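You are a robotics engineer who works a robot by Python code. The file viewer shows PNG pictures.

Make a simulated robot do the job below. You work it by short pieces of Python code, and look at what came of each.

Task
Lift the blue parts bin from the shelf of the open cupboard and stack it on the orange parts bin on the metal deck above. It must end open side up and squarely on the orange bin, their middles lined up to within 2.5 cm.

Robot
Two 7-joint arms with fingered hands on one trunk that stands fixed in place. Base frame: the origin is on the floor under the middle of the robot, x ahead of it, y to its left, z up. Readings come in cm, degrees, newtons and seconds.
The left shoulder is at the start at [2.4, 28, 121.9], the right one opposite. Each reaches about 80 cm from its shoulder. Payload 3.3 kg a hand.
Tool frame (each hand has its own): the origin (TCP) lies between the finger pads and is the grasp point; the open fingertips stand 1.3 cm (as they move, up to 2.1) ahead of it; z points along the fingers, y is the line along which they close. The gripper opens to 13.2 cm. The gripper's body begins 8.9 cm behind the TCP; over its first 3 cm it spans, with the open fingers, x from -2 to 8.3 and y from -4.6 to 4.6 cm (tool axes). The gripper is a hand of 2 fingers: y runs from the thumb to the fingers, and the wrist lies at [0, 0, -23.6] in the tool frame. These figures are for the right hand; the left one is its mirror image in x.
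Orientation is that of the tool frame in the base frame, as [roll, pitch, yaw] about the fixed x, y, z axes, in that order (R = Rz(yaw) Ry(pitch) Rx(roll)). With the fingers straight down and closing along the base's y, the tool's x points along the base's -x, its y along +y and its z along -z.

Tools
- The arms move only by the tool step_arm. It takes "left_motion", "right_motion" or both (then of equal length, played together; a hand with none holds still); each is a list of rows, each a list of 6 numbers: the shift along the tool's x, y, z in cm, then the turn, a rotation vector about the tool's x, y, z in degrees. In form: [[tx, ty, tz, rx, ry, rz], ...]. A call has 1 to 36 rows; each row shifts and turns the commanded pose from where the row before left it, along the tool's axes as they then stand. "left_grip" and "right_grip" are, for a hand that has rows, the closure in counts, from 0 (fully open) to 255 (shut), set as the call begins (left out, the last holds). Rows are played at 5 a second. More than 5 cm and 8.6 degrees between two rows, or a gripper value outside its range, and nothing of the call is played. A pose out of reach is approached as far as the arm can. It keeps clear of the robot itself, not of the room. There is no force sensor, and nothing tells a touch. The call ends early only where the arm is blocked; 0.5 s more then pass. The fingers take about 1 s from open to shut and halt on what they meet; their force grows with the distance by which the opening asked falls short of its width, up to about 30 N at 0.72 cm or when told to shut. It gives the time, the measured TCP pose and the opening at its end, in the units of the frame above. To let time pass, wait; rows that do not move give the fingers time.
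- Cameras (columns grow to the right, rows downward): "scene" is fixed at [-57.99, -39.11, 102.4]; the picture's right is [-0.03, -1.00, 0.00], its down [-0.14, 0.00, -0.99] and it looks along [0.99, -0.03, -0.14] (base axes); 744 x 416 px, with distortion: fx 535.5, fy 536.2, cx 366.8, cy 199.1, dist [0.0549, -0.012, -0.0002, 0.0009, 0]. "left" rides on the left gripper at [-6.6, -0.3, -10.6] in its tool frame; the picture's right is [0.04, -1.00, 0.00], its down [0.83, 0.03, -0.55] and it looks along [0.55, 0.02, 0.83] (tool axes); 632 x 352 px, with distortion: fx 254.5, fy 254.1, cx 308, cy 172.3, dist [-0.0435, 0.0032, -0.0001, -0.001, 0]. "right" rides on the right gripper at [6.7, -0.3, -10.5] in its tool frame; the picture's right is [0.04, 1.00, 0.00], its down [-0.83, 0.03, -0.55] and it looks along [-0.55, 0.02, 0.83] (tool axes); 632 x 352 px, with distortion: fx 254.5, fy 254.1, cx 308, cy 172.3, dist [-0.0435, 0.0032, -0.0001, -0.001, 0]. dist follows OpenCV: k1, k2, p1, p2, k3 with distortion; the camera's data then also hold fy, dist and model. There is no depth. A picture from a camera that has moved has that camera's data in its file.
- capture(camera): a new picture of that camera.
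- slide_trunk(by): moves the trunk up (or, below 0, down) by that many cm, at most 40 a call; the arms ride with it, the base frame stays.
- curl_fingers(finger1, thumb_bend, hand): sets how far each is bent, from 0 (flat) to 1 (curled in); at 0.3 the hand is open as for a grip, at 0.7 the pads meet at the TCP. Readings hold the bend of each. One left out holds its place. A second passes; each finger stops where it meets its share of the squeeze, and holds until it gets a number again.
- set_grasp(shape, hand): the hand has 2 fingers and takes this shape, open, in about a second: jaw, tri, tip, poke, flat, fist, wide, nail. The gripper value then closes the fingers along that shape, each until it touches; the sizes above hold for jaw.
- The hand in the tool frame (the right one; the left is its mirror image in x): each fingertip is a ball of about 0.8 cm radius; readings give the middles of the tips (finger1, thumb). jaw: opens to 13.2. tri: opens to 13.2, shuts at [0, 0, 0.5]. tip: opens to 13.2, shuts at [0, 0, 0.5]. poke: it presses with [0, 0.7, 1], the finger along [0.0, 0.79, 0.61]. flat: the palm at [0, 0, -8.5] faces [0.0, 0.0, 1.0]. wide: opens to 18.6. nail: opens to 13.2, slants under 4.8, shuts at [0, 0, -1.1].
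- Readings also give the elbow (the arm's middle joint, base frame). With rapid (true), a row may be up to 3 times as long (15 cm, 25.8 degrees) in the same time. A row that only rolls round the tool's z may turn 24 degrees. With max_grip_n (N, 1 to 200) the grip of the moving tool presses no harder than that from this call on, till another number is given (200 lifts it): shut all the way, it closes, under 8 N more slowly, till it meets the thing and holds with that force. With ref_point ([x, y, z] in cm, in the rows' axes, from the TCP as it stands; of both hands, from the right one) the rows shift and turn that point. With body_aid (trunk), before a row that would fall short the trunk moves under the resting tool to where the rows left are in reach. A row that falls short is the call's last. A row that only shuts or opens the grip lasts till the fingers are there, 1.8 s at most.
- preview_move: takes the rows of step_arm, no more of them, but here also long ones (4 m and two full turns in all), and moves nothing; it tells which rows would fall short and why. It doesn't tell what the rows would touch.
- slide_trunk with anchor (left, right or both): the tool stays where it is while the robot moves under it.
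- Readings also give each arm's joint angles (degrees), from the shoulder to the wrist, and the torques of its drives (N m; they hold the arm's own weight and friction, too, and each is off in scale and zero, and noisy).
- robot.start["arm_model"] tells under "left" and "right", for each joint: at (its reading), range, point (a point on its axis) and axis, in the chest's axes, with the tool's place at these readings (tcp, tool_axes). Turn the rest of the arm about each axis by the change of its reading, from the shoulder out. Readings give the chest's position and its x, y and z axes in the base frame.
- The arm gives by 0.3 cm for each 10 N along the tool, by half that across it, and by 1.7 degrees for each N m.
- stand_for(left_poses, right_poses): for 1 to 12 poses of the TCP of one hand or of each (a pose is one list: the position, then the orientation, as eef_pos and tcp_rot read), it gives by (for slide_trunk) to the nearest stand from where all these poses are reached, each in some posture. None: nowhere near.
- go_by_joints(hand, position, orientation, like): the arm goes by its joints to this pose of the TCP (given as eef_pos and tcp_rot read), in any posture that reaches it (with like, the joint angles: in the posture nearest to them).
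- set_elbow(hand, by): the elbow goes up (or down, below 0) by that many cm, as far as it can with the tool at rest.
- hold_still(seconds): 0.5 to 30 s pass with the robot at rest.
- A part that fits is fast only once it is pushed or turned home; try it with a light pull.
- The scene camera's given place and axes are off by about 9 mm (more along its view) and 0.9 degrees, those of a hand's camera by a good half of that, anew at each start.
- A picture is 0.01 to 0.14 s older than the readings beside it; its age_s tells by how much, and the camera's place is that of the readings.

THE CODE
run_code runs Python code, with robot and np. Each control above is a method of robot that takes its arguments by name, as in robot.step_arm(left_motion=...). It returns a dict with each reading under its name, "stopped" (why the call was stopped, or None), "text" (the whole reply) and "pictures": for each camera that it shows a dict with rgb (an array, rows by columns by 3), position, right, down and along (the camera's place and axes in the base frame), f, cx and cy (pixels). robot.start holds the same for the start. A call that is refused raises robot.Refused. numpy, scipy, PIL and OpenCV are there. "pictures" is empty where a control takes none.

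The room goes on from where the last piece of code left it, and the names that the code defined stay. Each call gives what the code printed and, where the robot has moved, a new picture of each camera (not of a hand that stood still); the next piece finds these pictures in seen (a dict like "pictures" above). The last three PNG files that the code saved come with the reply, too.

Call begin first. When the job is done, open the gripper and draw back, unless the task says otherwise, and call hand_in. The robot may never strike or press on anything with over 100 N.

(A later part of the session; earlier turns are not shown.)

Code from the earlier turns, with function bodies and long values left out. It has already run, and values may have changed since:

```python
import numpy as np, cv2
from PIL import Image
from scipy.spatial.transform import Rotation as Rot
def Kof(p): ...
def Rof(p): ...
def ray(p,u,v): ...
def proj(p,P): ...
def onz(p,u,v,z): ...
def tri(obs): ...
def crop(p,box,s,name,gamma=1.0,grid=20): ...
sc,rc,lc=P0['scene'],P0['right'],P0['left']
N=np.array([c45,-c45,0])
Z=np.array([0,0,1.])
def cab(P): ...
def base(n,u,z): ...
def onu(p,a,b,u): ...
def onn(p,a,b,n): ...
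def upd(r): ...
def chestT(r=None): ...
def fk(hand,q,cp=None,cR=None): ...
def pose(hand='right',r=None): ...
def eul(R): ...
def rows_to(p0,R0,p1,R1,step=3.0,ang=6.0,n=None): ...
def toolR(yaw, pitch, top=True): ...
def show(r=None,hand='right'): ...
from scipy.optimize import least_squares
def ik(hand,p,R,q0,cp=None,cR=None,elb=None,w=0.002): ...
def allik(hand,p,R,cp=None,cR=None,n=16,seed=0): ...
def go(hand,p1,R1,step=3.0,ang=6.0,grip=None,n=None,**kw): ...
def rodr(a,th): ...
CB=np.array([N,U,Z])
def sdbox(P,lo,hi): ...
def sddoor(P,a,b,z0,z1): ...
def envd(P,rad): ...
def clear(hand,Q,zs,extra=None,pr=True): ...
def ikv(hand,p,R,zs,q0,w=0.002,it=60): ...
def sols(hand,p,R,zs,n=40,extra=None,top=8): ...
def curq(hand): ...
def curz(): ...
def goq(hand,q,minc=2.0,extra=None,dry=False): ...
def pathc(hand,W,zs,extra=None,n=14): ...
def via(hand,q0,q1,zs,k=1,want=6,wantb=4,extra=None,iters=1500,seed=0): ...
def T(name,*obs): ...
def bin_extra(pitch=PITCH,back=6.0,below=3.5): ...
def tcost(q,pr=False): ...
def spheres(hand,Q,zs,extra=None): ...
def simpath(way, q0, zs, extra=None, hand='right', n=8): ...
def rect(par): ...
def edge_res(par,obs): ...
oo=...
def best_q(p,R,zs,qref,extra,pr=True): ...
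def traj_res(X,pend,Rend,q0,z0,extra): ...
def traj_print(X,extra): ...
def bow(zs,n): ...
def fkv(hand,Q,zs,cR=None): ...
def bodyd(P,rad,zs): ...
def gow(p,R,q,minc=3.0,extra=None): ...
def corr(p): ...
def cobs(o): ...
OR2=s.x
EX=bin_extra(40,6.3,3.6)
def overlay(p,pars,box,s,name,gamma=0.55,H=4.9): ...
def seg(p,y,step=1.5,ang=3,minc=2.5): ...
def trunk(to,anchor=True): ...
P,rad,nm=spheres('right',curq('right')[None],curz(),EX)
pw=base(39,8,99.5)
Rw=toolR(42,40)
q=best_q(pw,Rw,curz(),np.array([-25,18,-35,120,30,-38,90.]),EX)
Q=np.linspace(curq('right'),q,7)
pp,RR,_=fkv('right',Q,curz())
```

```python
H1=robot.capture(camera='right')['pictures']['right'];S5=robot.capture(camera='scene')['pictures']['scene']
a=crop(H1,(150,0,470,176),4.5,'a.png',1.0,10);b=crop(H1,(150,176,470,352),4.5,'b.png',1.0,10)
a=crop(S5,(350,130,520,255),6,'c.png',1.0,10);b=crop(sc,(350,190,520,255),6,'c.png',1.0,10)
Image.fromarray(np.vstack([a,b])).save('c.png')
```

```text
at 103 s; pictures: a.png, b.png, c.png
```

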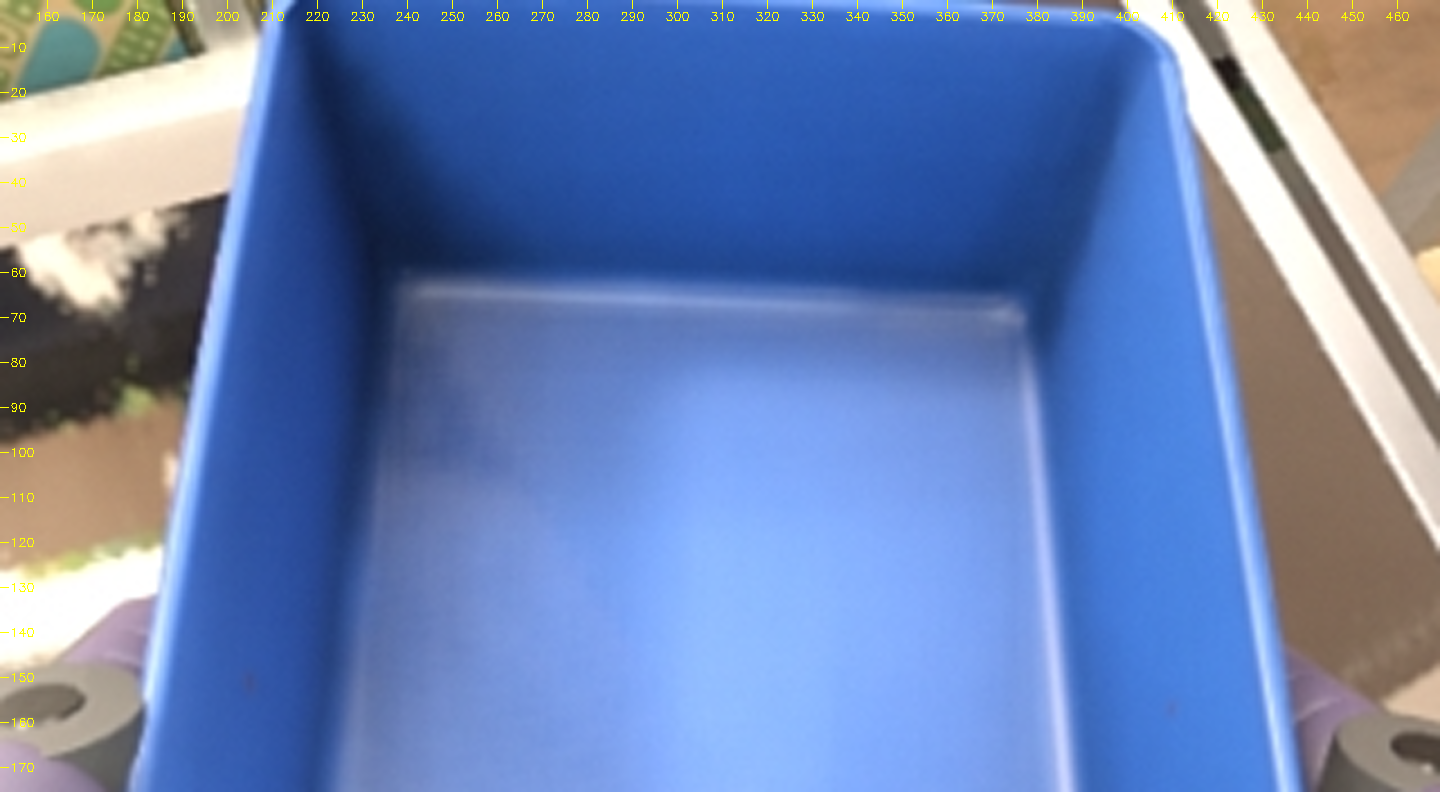

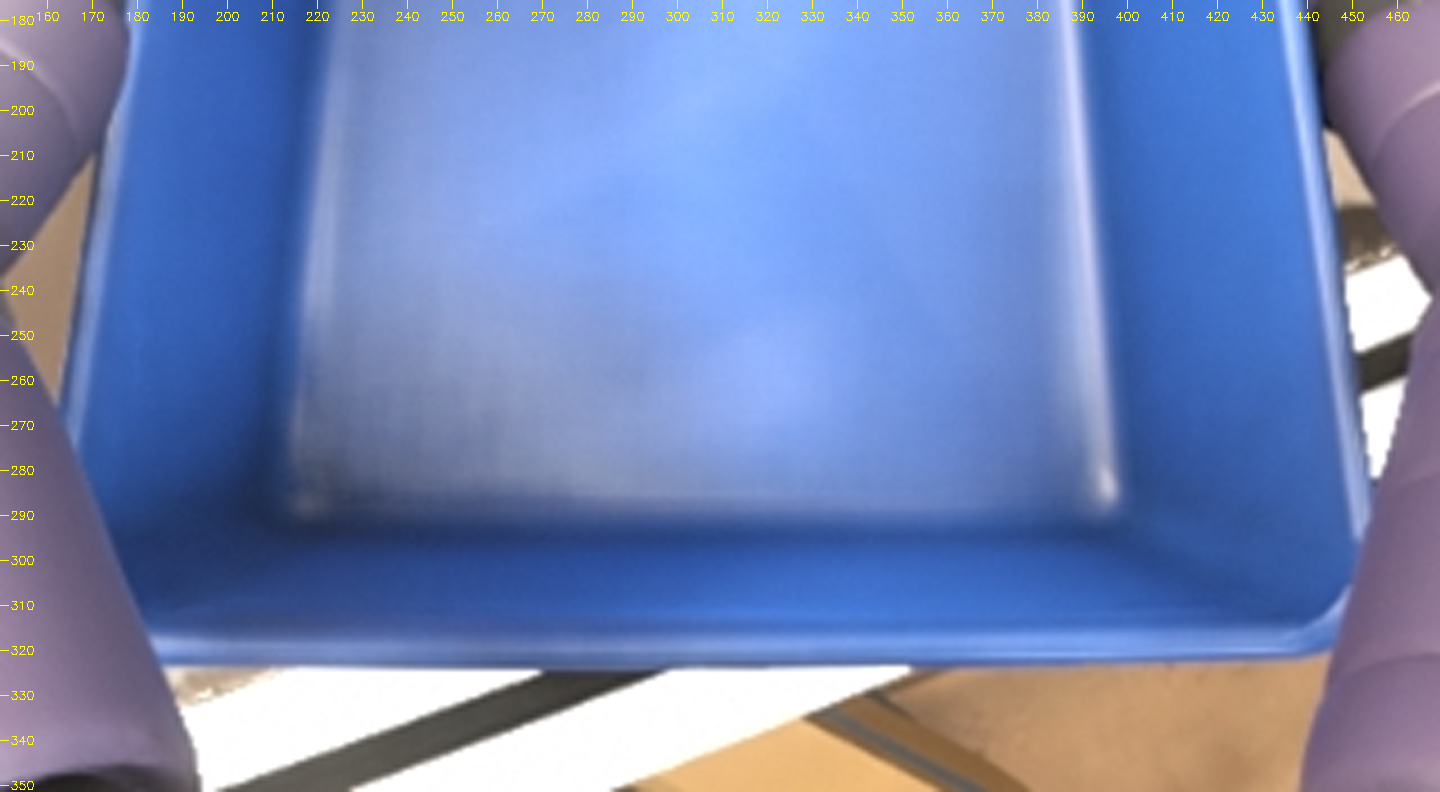

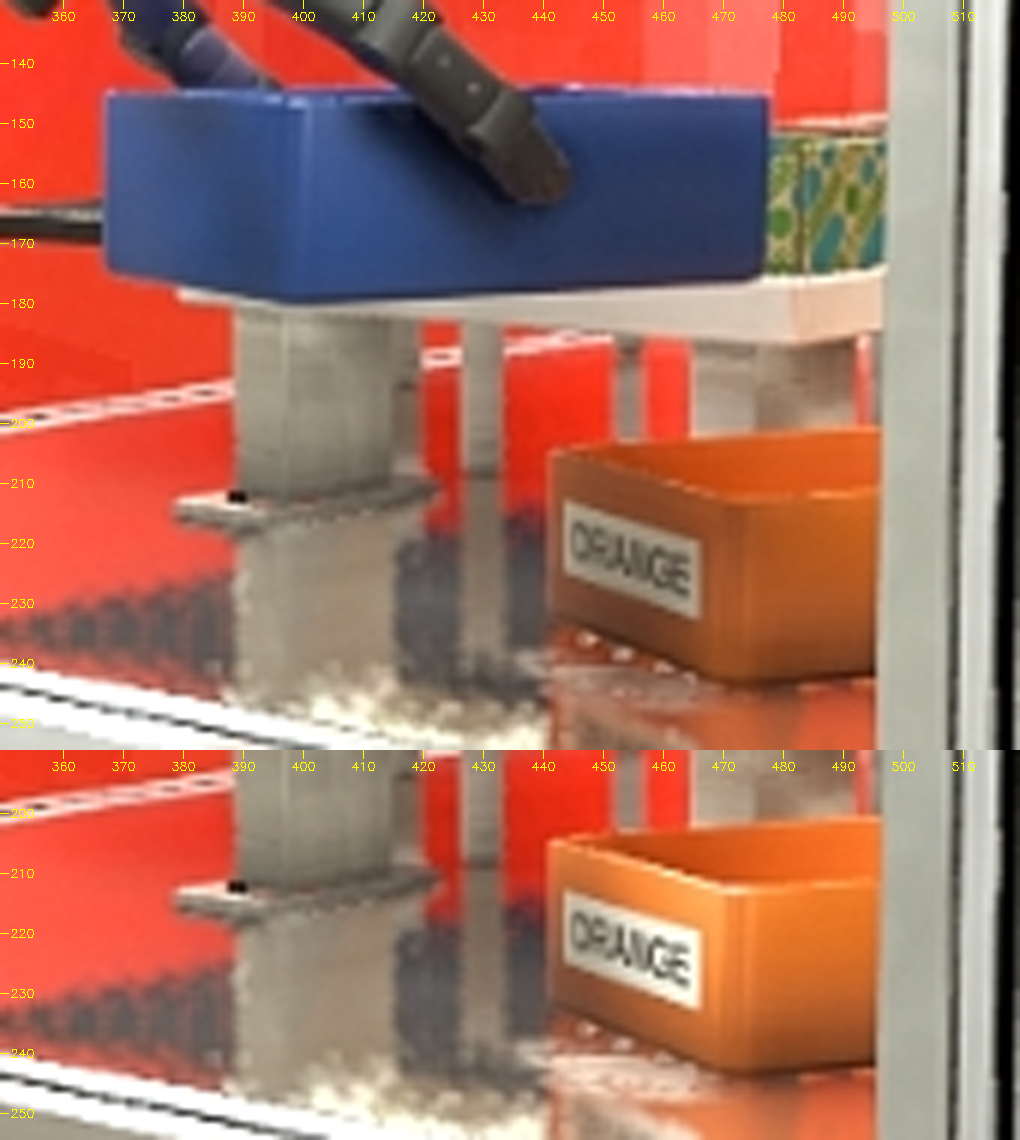

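```python
LL,WW=14.83,10.39
def fit6(obs,x0):
    def f(x):
        c=base(*x[:3]);Rb=CB.T@Rot.from_euler('zyx',x[3:6],degrees=True).as_matrix();h,l=Rb[:,0],Rb[:,1];res=[]
        for p,side,a,b in obs:
            o,d=ray(p,a,b)
            q,t={'Bi':(c+h*(LL/2-0.2),l),'B':(c+h*LL/2,l),'F':(c-h*LL/2,l),'L':(c+l*WW/2,h),'R':(c-l*WW/2,h)}[side]
            m=np.cross(q-o,t);m/=np.linalg.norm(m);res.append(m@d*p['f'])
        return np.array(res)
    s=least_squares(f,x0);return s.x,s.fun
ho=cobs([(H1,'L',207.3,8),(H1,'L',189.5,104),(H1,'L',163.5,262),(H1,'R',412.8,22),(H1,'R',428.5,110),(H1,'R',454,280),(H1,'F',190,323.3),(H1,'F',300,324.3),(H1,'F',420,322.7),(H1,'Bi',300,1),(H1,'Bi',390,4.7)])
x,e=fit6(ho,[55,-15.5,100,-20,0,0]);print(x,np.round(e,1))
pT,RT=pose();cB=base(*x[:3]);RB=CB.T@Rot.from_euler('zyx',x[3:6],degrees=True).as_matrix()
relp=RT.T@(cB-pT);relR=RT.T@RB
print('rim centre from TCP in bin axes',RB.T@(cB-pT))
s=least_squares(lambda y:edge_res(list(y)+[LL,WW],cobs(oo)),OR2[:4]);OR3=np.r_[s.x,LL,WW];print('orange',OR3,np.abs(s.fun).max())
print('orange 6dof',fit6(cobs(oo),list(OR3[:4])+[0,0])[0])
# the bin's height from the scene picture
corn=[cB+a*RB[:,0]*LL/2+b*RB[:,1]*WW/2 for a,b in [(-1,1),(-1,-1),(1,-1)]]
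print(proj(sc,corn),proj(sc,np.array(corn)-5*Z))
c,h,l,_,_=rect(OR3);corn=[c+a*h*LL/2+b*l*WW/2 for a,b in [(-1,1),(-1,-1)]];print(proj(sc,corn),proj(sc,np.array(corn)-5*Z))
```

```text
[ 55.15 -15.13 100.16 -18.78   1.33   0.38] [-0.2 -0.1  0.   0.1  0.2 -0.   0.1  0.1 -0.  -0.2 -0.1]
rim centre from TCP in bin axes [1.38 0.34 1.5 ]
orange [ 64.76 -22.68  90.13 -26.38  14.83  10.39] 1.1932612940464364
orange 6dof [ 64.74 -22.7   90.14 -26.19  -0.51   1.19]
[[362.83 138.81]
 [395.56 140.2 ]
 [476.34 141.2 ]] [[362.86 169.55]
 [395.3  174.5 ]
 [475.41 172.8 ]]
[[435.24 198.63]
 [466.88 207.23]] [[434.75 227.5 ]
 [466.08 239.46]]
at 103 s; pictures: none, as the robot has not moved
```

```python
cO,hO,lO,_,_=rect(OR3)
YP=-26.38-1.0
RP=toolR(YP,40)
pP=cO+5.0*Z-RP@relp      # TCP for the bin standing on the rim
print('place tcp',cab(pP))
seg(pP-7*hO+3*Z,YP,step=1.2,ang=2,minc=2)
seg(pP-3*hO+2*Z,YP,step=1.0,ang=2,minc=0.5)
crop(robot.capture(camera='scene')['pictures']['scene'],(390,130,520,255),8,'c.png',1.0,10)
```

```text
place tcp [ 63.34 -22.36  93.66]
  clear [(2.2, 'stand', 'bin', 4), (2.3, 'body', 'upper0.7', 0), (7.5, 'deck', 'bin', 4), (8.5, 'postR', 'f1', 4)]
stopped None t 105.2 tcp [ 27.12 -53.96  96.58] cab [ 57.33 -18.98  96.58] rot [180.0, -49.8, -72.4] gap 9.95
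  q [-10.5, 1.5, 3.8, 96.3, 65.0, -40.5, 96.1] elbow cab [ 19.88 -21.12 116.21] wrist cab [ 41.33 -10.68 111.81] chest [0.24, 0.08, 145.15] [-73.3, 2.8]
  clear [(1.3, 'stand', 'bin', 1), (3.7, 'body', 'upper0.7', 0), (6.5, 'deck', 'bin', 4), (7.6, 'wallR', 'bin', 4)]
stopped None t 106.6 tcp [ 27.82 -57.8   95.52] cab [ 60.54 -21.2   95.52] rot [180.0, -49.8, -72.4] gap 9.95
  q [-9.1, 5.2, 8.7, 90.5, 55.7, -42.0, 103.1] elbow cab [ 22.13 -21.8  116.3 ] wrist cab [ 44.54 -12.9  110.75] chest [0.16, 0.06, 145.12] [-73.3, 2.8]
at 107 s; pictures: scene, right, c.png
```

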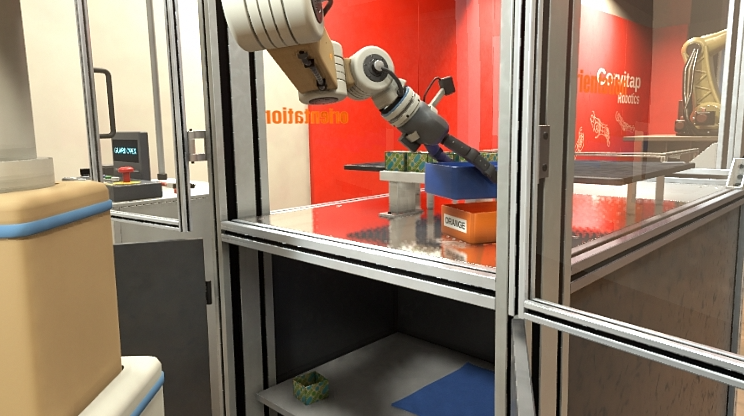

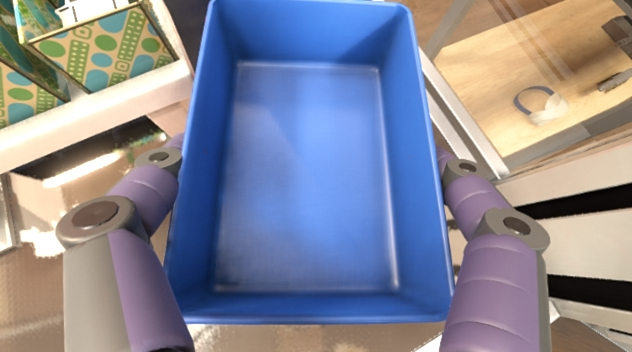

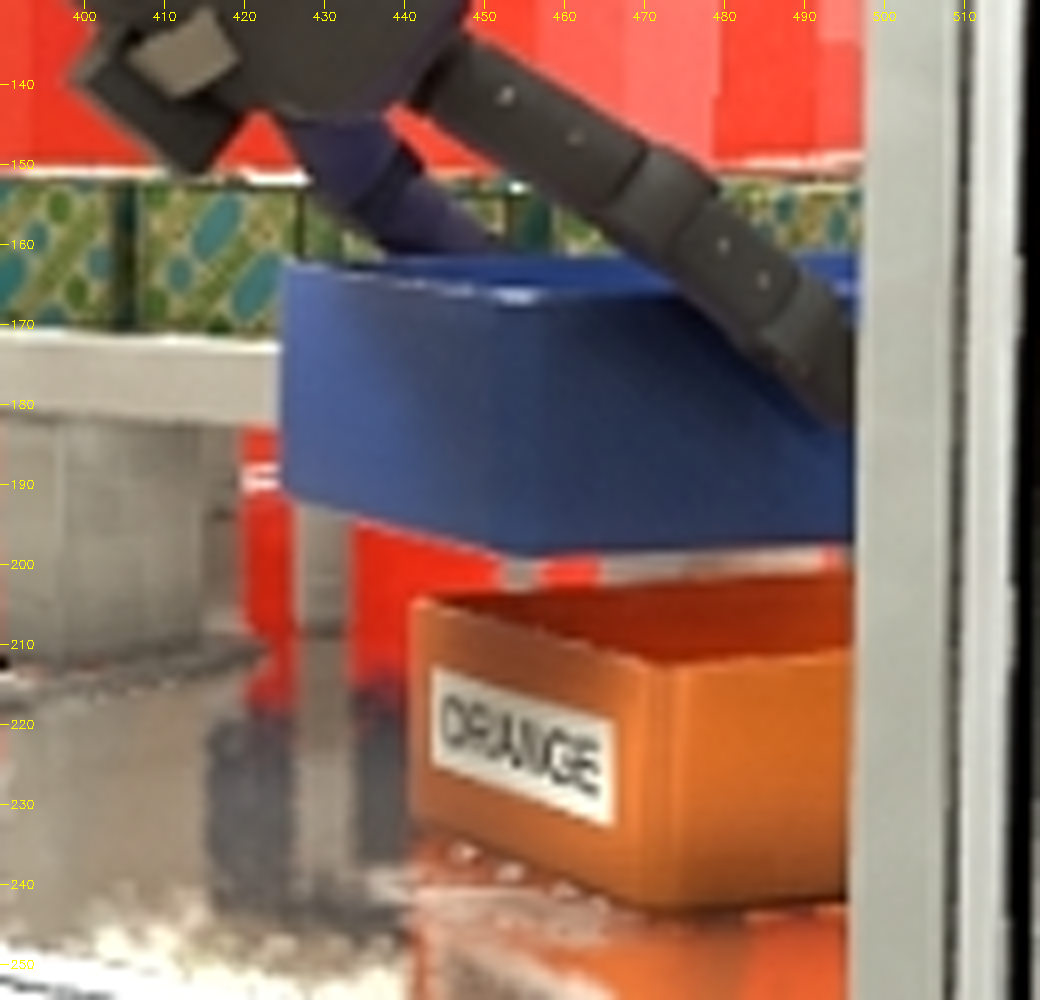

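```python
PRt,radR,_=spheres('right',curq('right')[None],curz(),EX)
def armd(Q):
    P,rad,nm=spheres('left',Q,curz());d=np.linalg.norm(P[:,:,None]-PRt[0][None,None],axis=-1)-rad[None,:,None]-radR[None,None];return d.min()
pLo=base(29,6,107);RLo=toolR(-36,0,False)
print(curq('left'),cab(pose('left')[0]))
pl,Rl=pose('left')
way=[(pl,Rl),(base(10,28,112),toolR(-32,-8,False)),(pLo,RLo)]
q=simpath(way,curq('left'),curz(),hand='left');print(armd(q[None]))
rows=rows_to(*way[0],*way[1])+rows_to(*way[1],*way[2]);print(robot.preview_move(left_motion=rows)['text'])
```

```text
[-19.8  85.1 -43.6 124.8  39.8  59.8 147.1] [ -0.11  32.07 132.21]
0 err 0.01 q [  8.  52. -59.  94.  -6.  51. 118.] elbow [-31.  39. 126.]
  clear [(2.7, 'body', 'f2', 0), (22.6, 'upL', 'f1', 7), (26.7, 'postL', 'f1', 7), (26.7, 'wallL', 'f1', 7)]
1 err 0.01 q [ 17.   8. -73.  75.  -9.  20. 106.] elbow [-13.  29. 118.]
  clear [(1.1, 'body', 'fore1.0', 7), (14.0, 'postL', 'f1', 6), (14.1, 'upL', 'f1', 4), (15.0, 'wallL', 'f1', 5)]
10.139076239742376
every row is in reach
left fingertips at the last pose, as now bent (base frame): [[32.2, -15.6, 107.0], [17.5, -17.9, 107.0]]
at 107 s; pictures: scene
```

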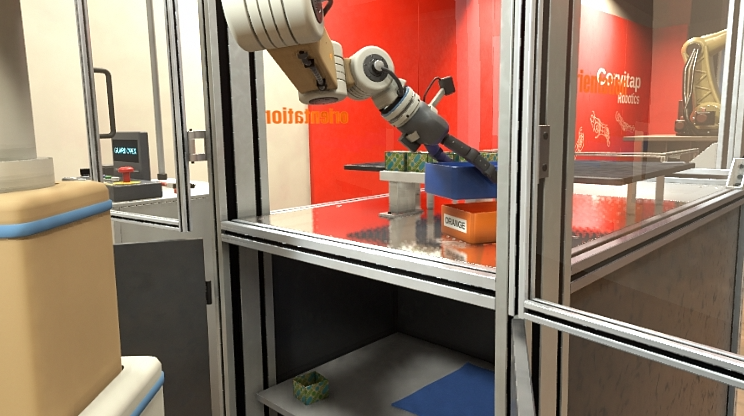

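```python
r=go('left',base(11,30,112),toolR(-32,-8,False),step=2.5)
r=go('left',base(29,9.5,106),toolR(-39,0,False),step=2.5);clear('left',curq('left'),curz());show(r,'right')
L3=robot.capture(camera='left')['pictures']['left']
crop(L3,(240,80,400,200),9,'a.png',1.0,10)
```

```text
stopped None t 109.7 tcp [ 28.96  13.49 112.01] cab [ 10.94  30.02 112.01] rot [0.9, 81.8, -75.9] gap 13.21
  q [9.7, 51.2, -58.4, 91.6, -6.0, 53.1, 119.2] elbow cab [-29.75  39.41 125.66] wrist cab [ -8.91  42.33 108.64] chest [0.21, 0.02, 145.12] [-73.3, 2.8]
stopped None t 112.8 tcp [ 27.14 -14.08 105.72] cab [ 29.15   9.23 105.72] rot [72.6, 89.8, -11.4] gap 13.21
  q [21.5, 10.5, -72.6, 70.7, -13.0, 27.2, 107.9] elbow cab [-12.1   31.19 118.22] wrist cab [ 10.81  24.09 105.7 ] chest [0.24, -0.15, 144.98] [-73.3, 2.8]
  clear [(4.1, 'body', 'fore1.0', 0), (12.4, 'postL', 'f1', 0), (13.6, 'wallL', 'f1', 0), (13.7, 'upL', 'f1b', 0)]
stopped None t 112.8 tcp [ 27.8  -58.    95.56] cab [ 60.67 -21.35  95.56] rot [-179.8, -50.3, -72.7] gap 9.95
  q [-9.4, 5.1, 8.7, 90.7, 55.5, -41.2, 103.5] elbow cab [ 21.82 -22.08 116.26] wrist cab [ 44.55 -12.99 110.63] chest [0.24, -0.15, 144.98] [-73.3, 2.8]
at 113 s; pictures: scene, left, a.png
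```

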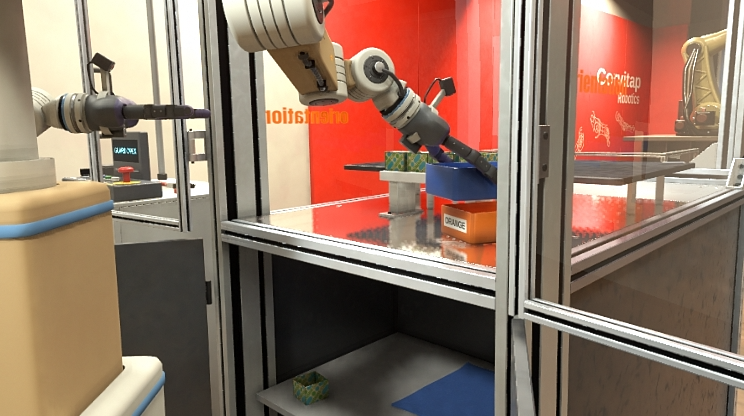

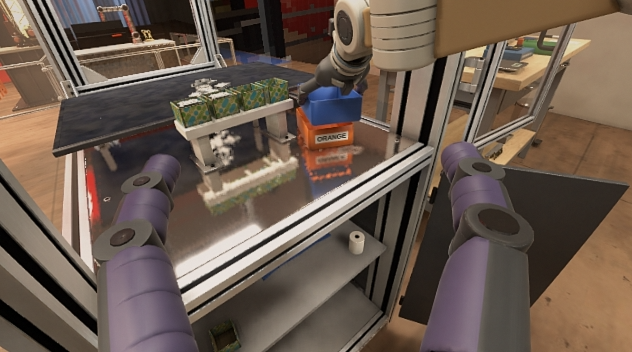

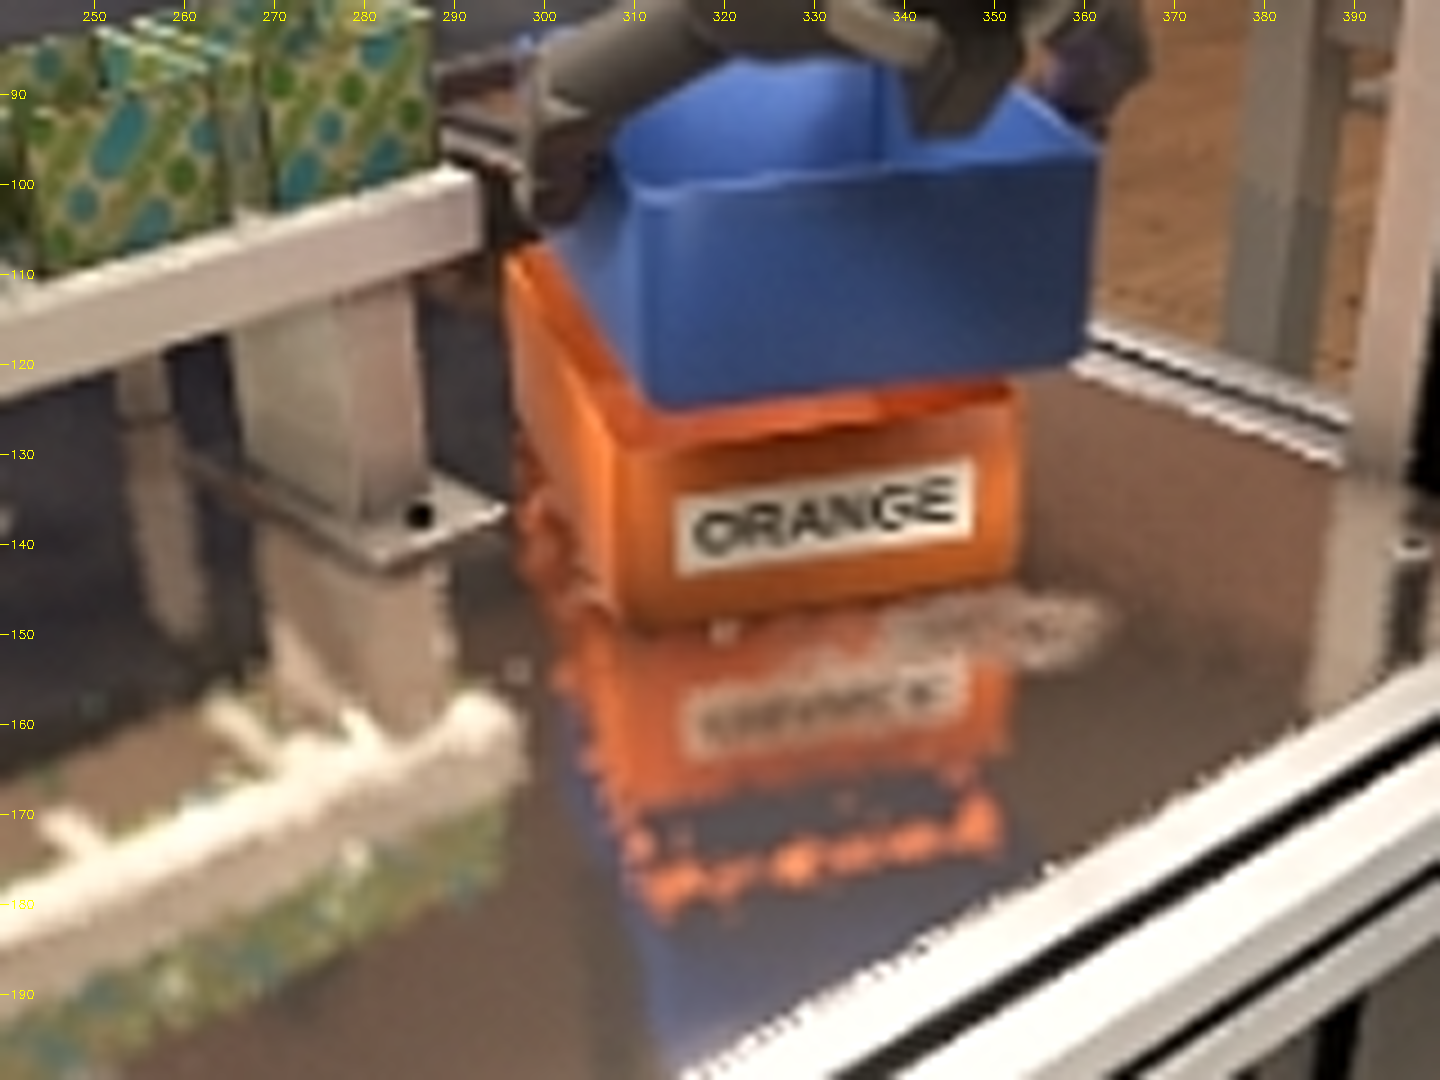

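```python
def views(tag=''):
    Lp=robot.capture(camera='left')['pictures']['left'];Sp=robot.capture(camera='scene')['pictures']['scene']
    crop(Lp,(275,75,375,160),13,'a.png',0.9,5);crop(Sp,(425,160,505,250),13,'b.png',0.9,5);return Lp,Sp
r=go('right',pP+1.7*Z,RP,step=0.7)
r=go('right',pP+0.8*Z,RP,step=0.4)
L4,S6=views()
```

```text
stopped None t 114.9 tcp [ 29.03 -60.36  95.51] cab [ 63.21 -22.15  95.51] rot [-179.8, -49.8, -72.3] gap 9.95
  q [-7.1, 7.5, 11.7, 87.3, 50.1, -42.7, 105.9] elbow cab [ 23.86 -22.19 116.37] wrist cab [ 47.15 -13.96 110.74] chest [0.26, -0.2, 144.98] [-73.3, 2.8]
stopped None t 115.8 tcp [ 28.99 -60.72  94.46] cab [ 63.43 -22.44  94.46] rot [179.7, -50.2, -72.0] gap 9.95
  q [-6.5, 7.4, 12.2, 84.0, 48.3, -40.4, 107.9] elbow cab [ 24.07 -22.02 116.05] wrist cab [ 47.34 -14.09 109.57] chest [0.26, -0.2, 144.98] [-73.3, 2.8]
at 116 s; pictures: scene, right, a.png, b.png
```

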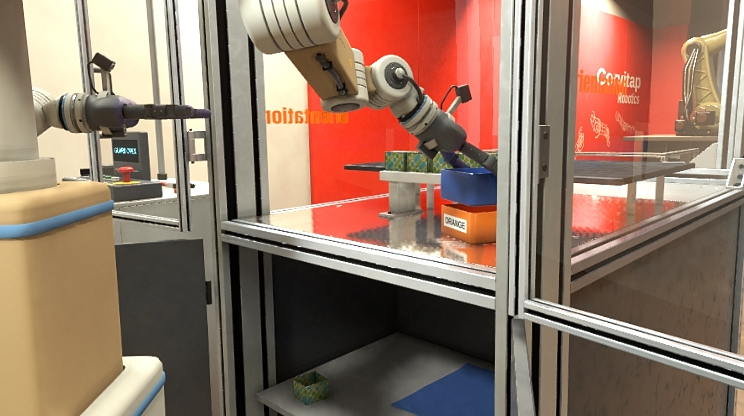

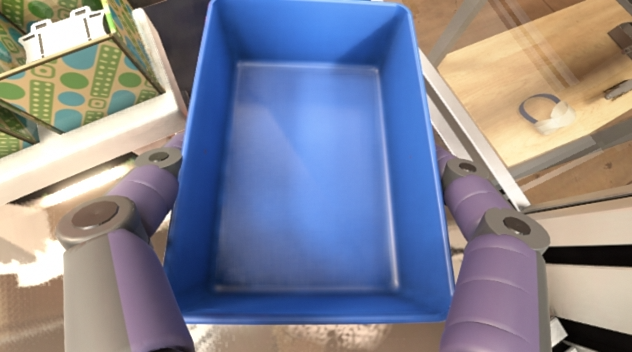

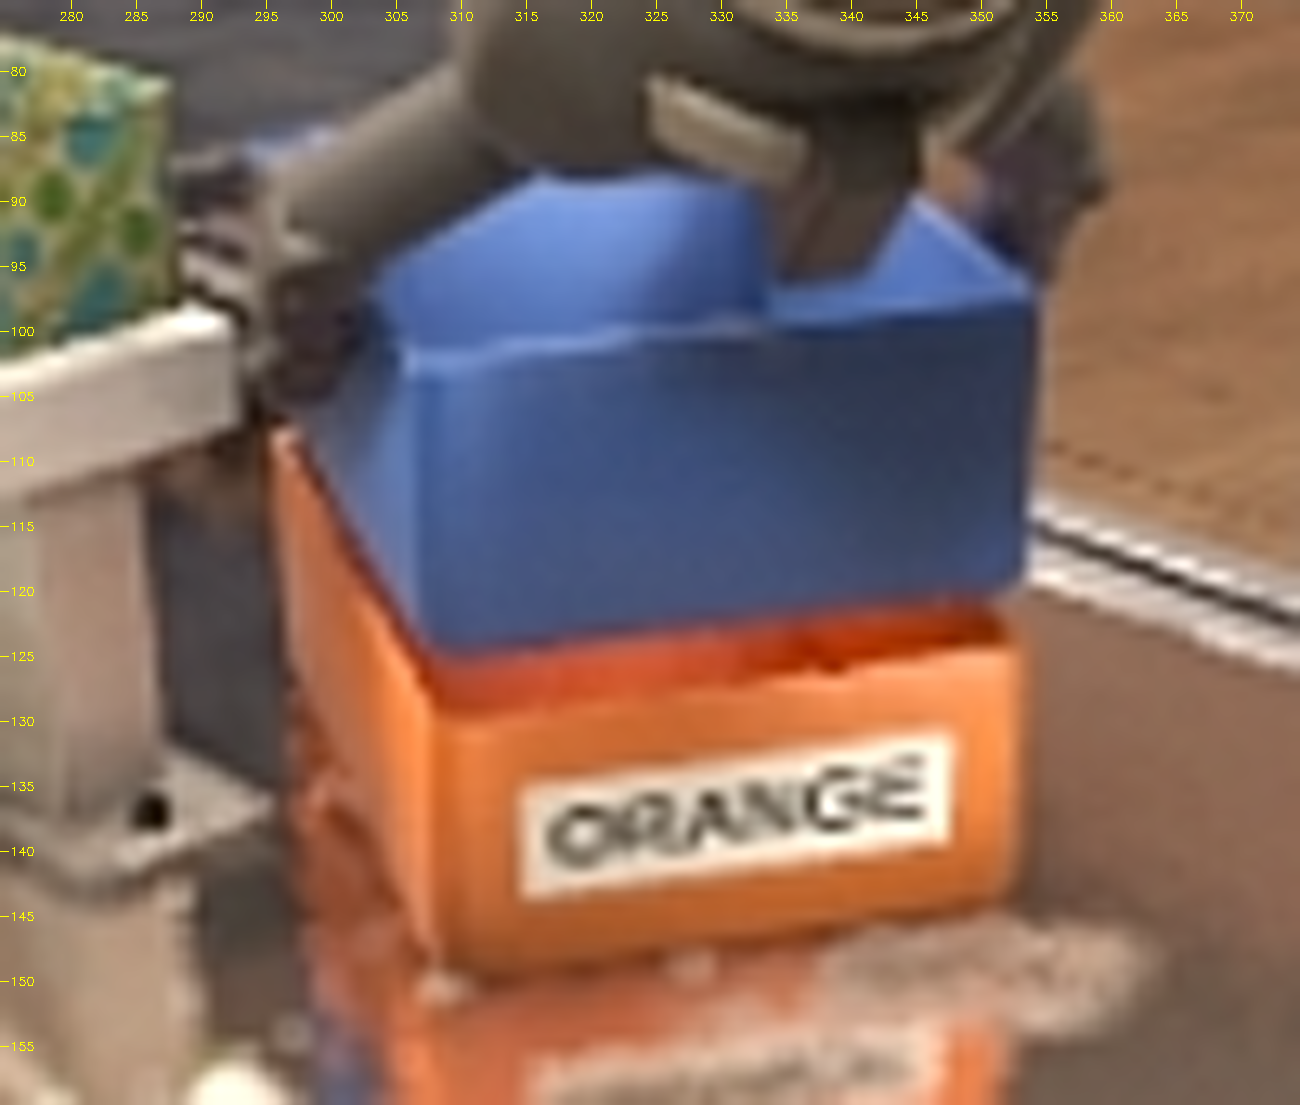

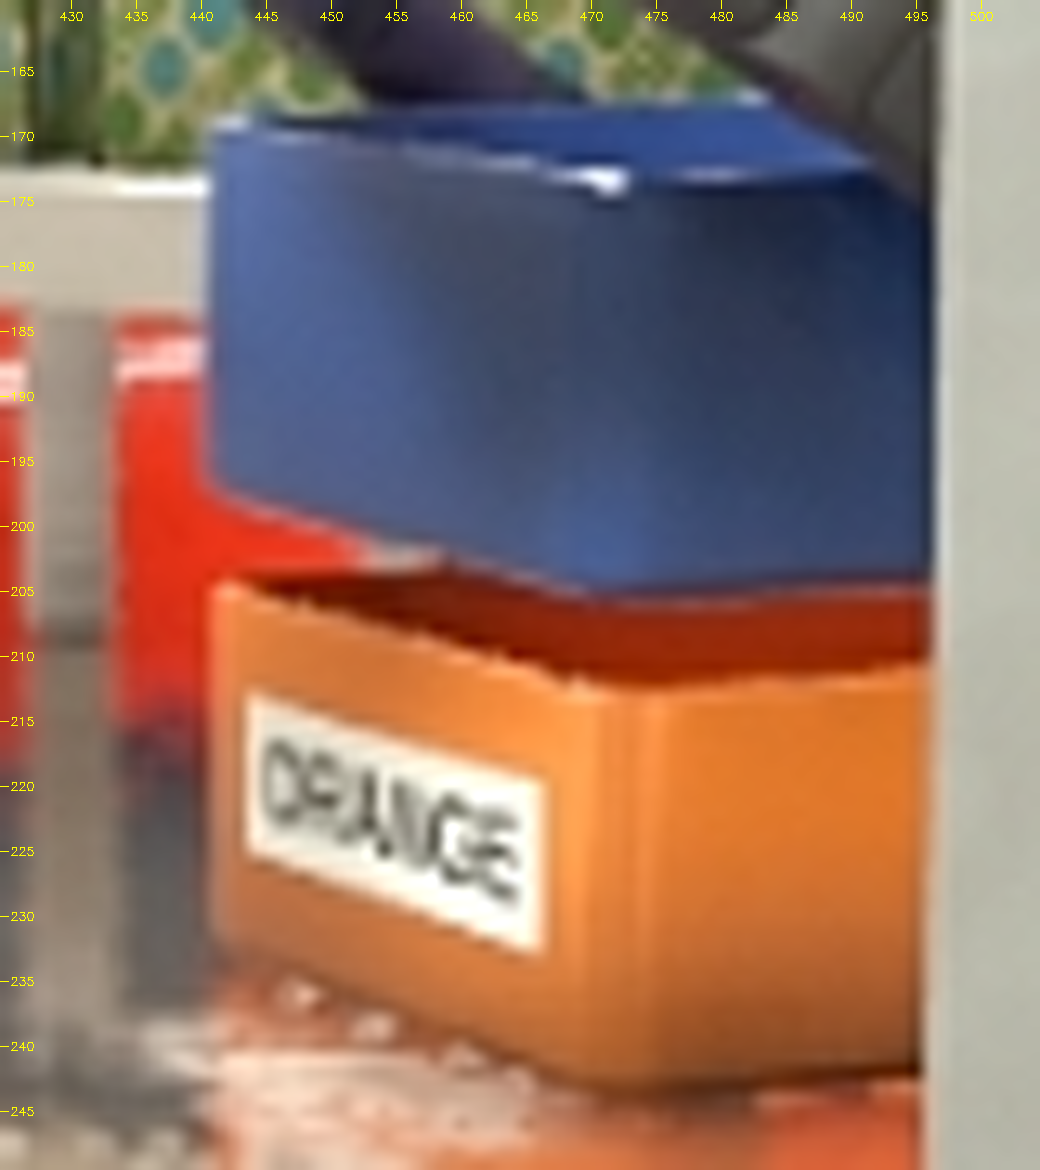

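```python
def nudge(d,n=3,grip=None):
    v=pose()[1].T@np.array(d,float)/n
    a={'right_motion':[[float(x) for x in v]+[0,0,0]]*n}
    if grip is not None: a['right_grip']=grip
    r=upd(robot.step_arm(**a));show(r);return r
nudge(0.13*hO-0.7*Z,4)
L5,S7=views()
```

```text
stopped None t 116.9 tcp [ 28.98 -60.73  93.76] cab [ 63.43 -22.45  93.76] rot [179.7, -50.2, -72.0] gap 9.95
  q [-6.2, 7.3, 12.6, 82.1, 47.0, -39.1, 109.3] elbow cab [ 24.03 -21.79 116.43] wrist cab [ 47.34 -14.11 108.87] chest [0.26, -0.2, 144.98] [-73.3, 2.8]
at 117 s; pictures: scene, right, left, a.png, b.png
```

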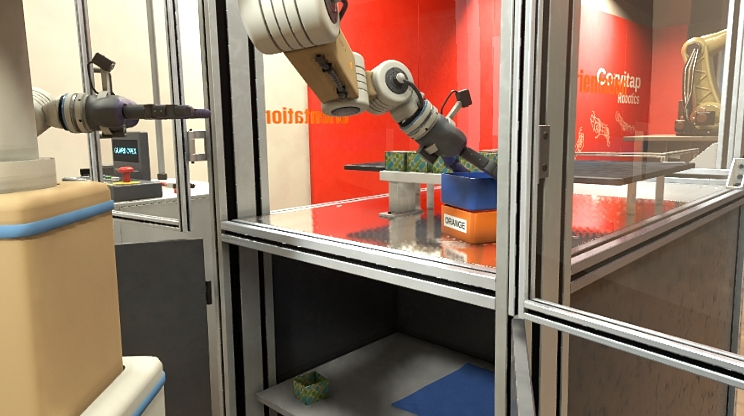

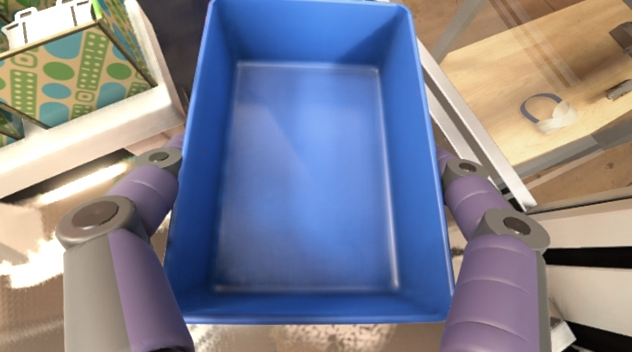

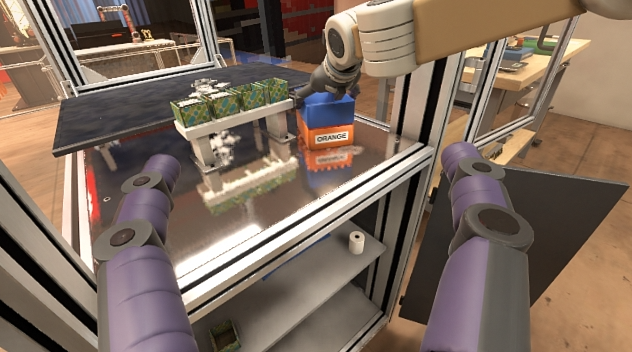

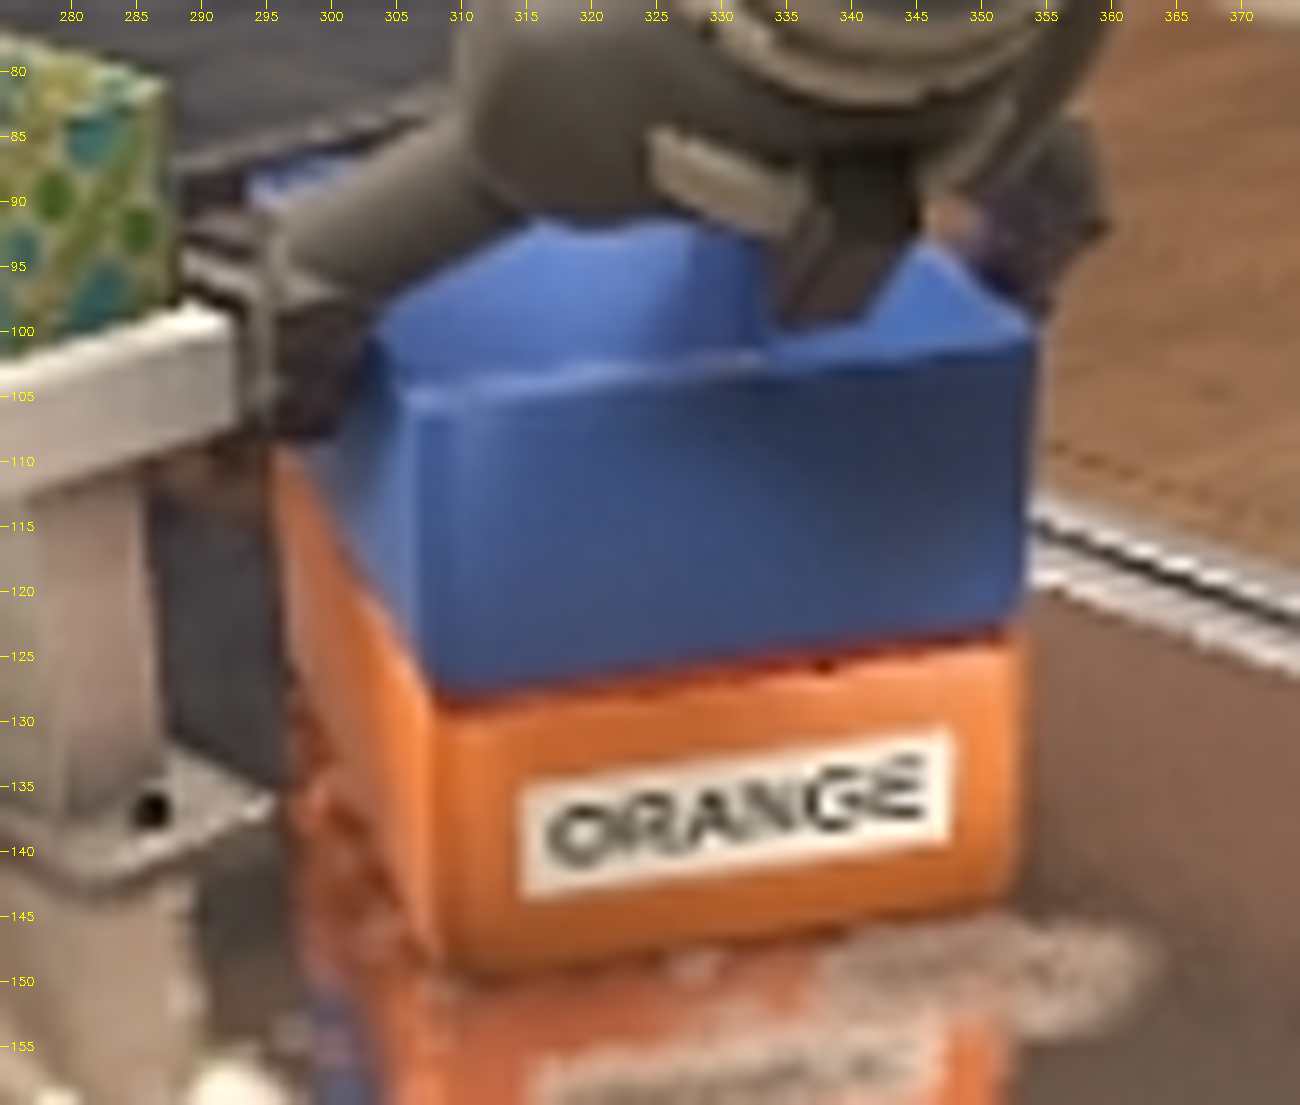

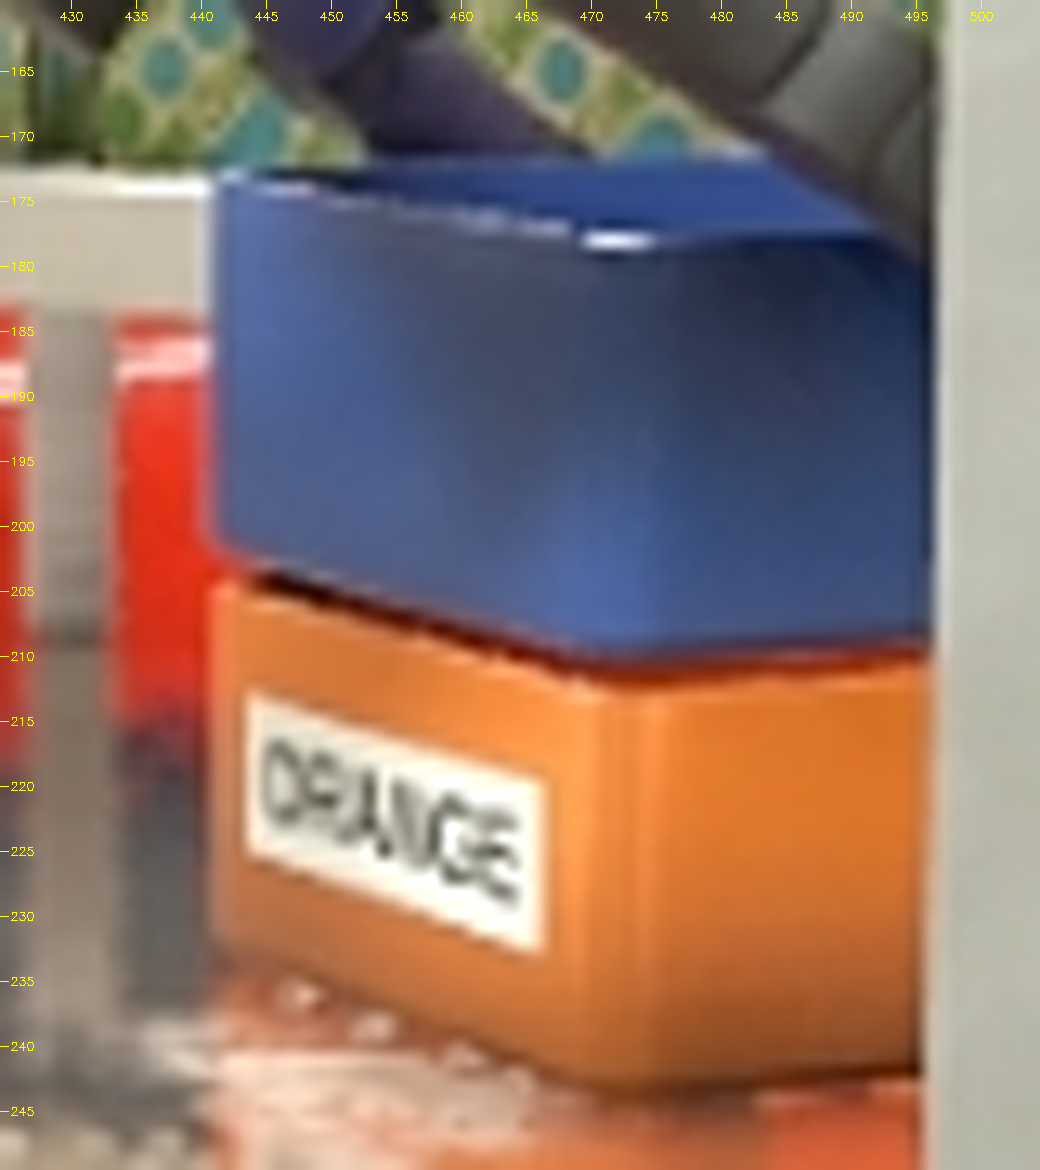

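```python
nudge(0.03*hO-0.42*Z,4)
L6,S8=views()
```

```text
stopped None t 118.1 tcp [ 29.03 -60.7   93.5 ] cab [ 63.45 -22.39  93.5 ] rot [179.6, -50.4, -71.9] gap 9.91
  q [-5.9, 8.1, 11.5, 80.4, 47.0, -38.8, 111.1] elbow cab [ 24.25 -21.89 116.16] wrist cab [ 47.31 -14.02 108.54] chest [0.24, -0.04, 145.17] [-73.3, 2.8]
at 118 s; pictures: scene, left, a.png, b.png
```

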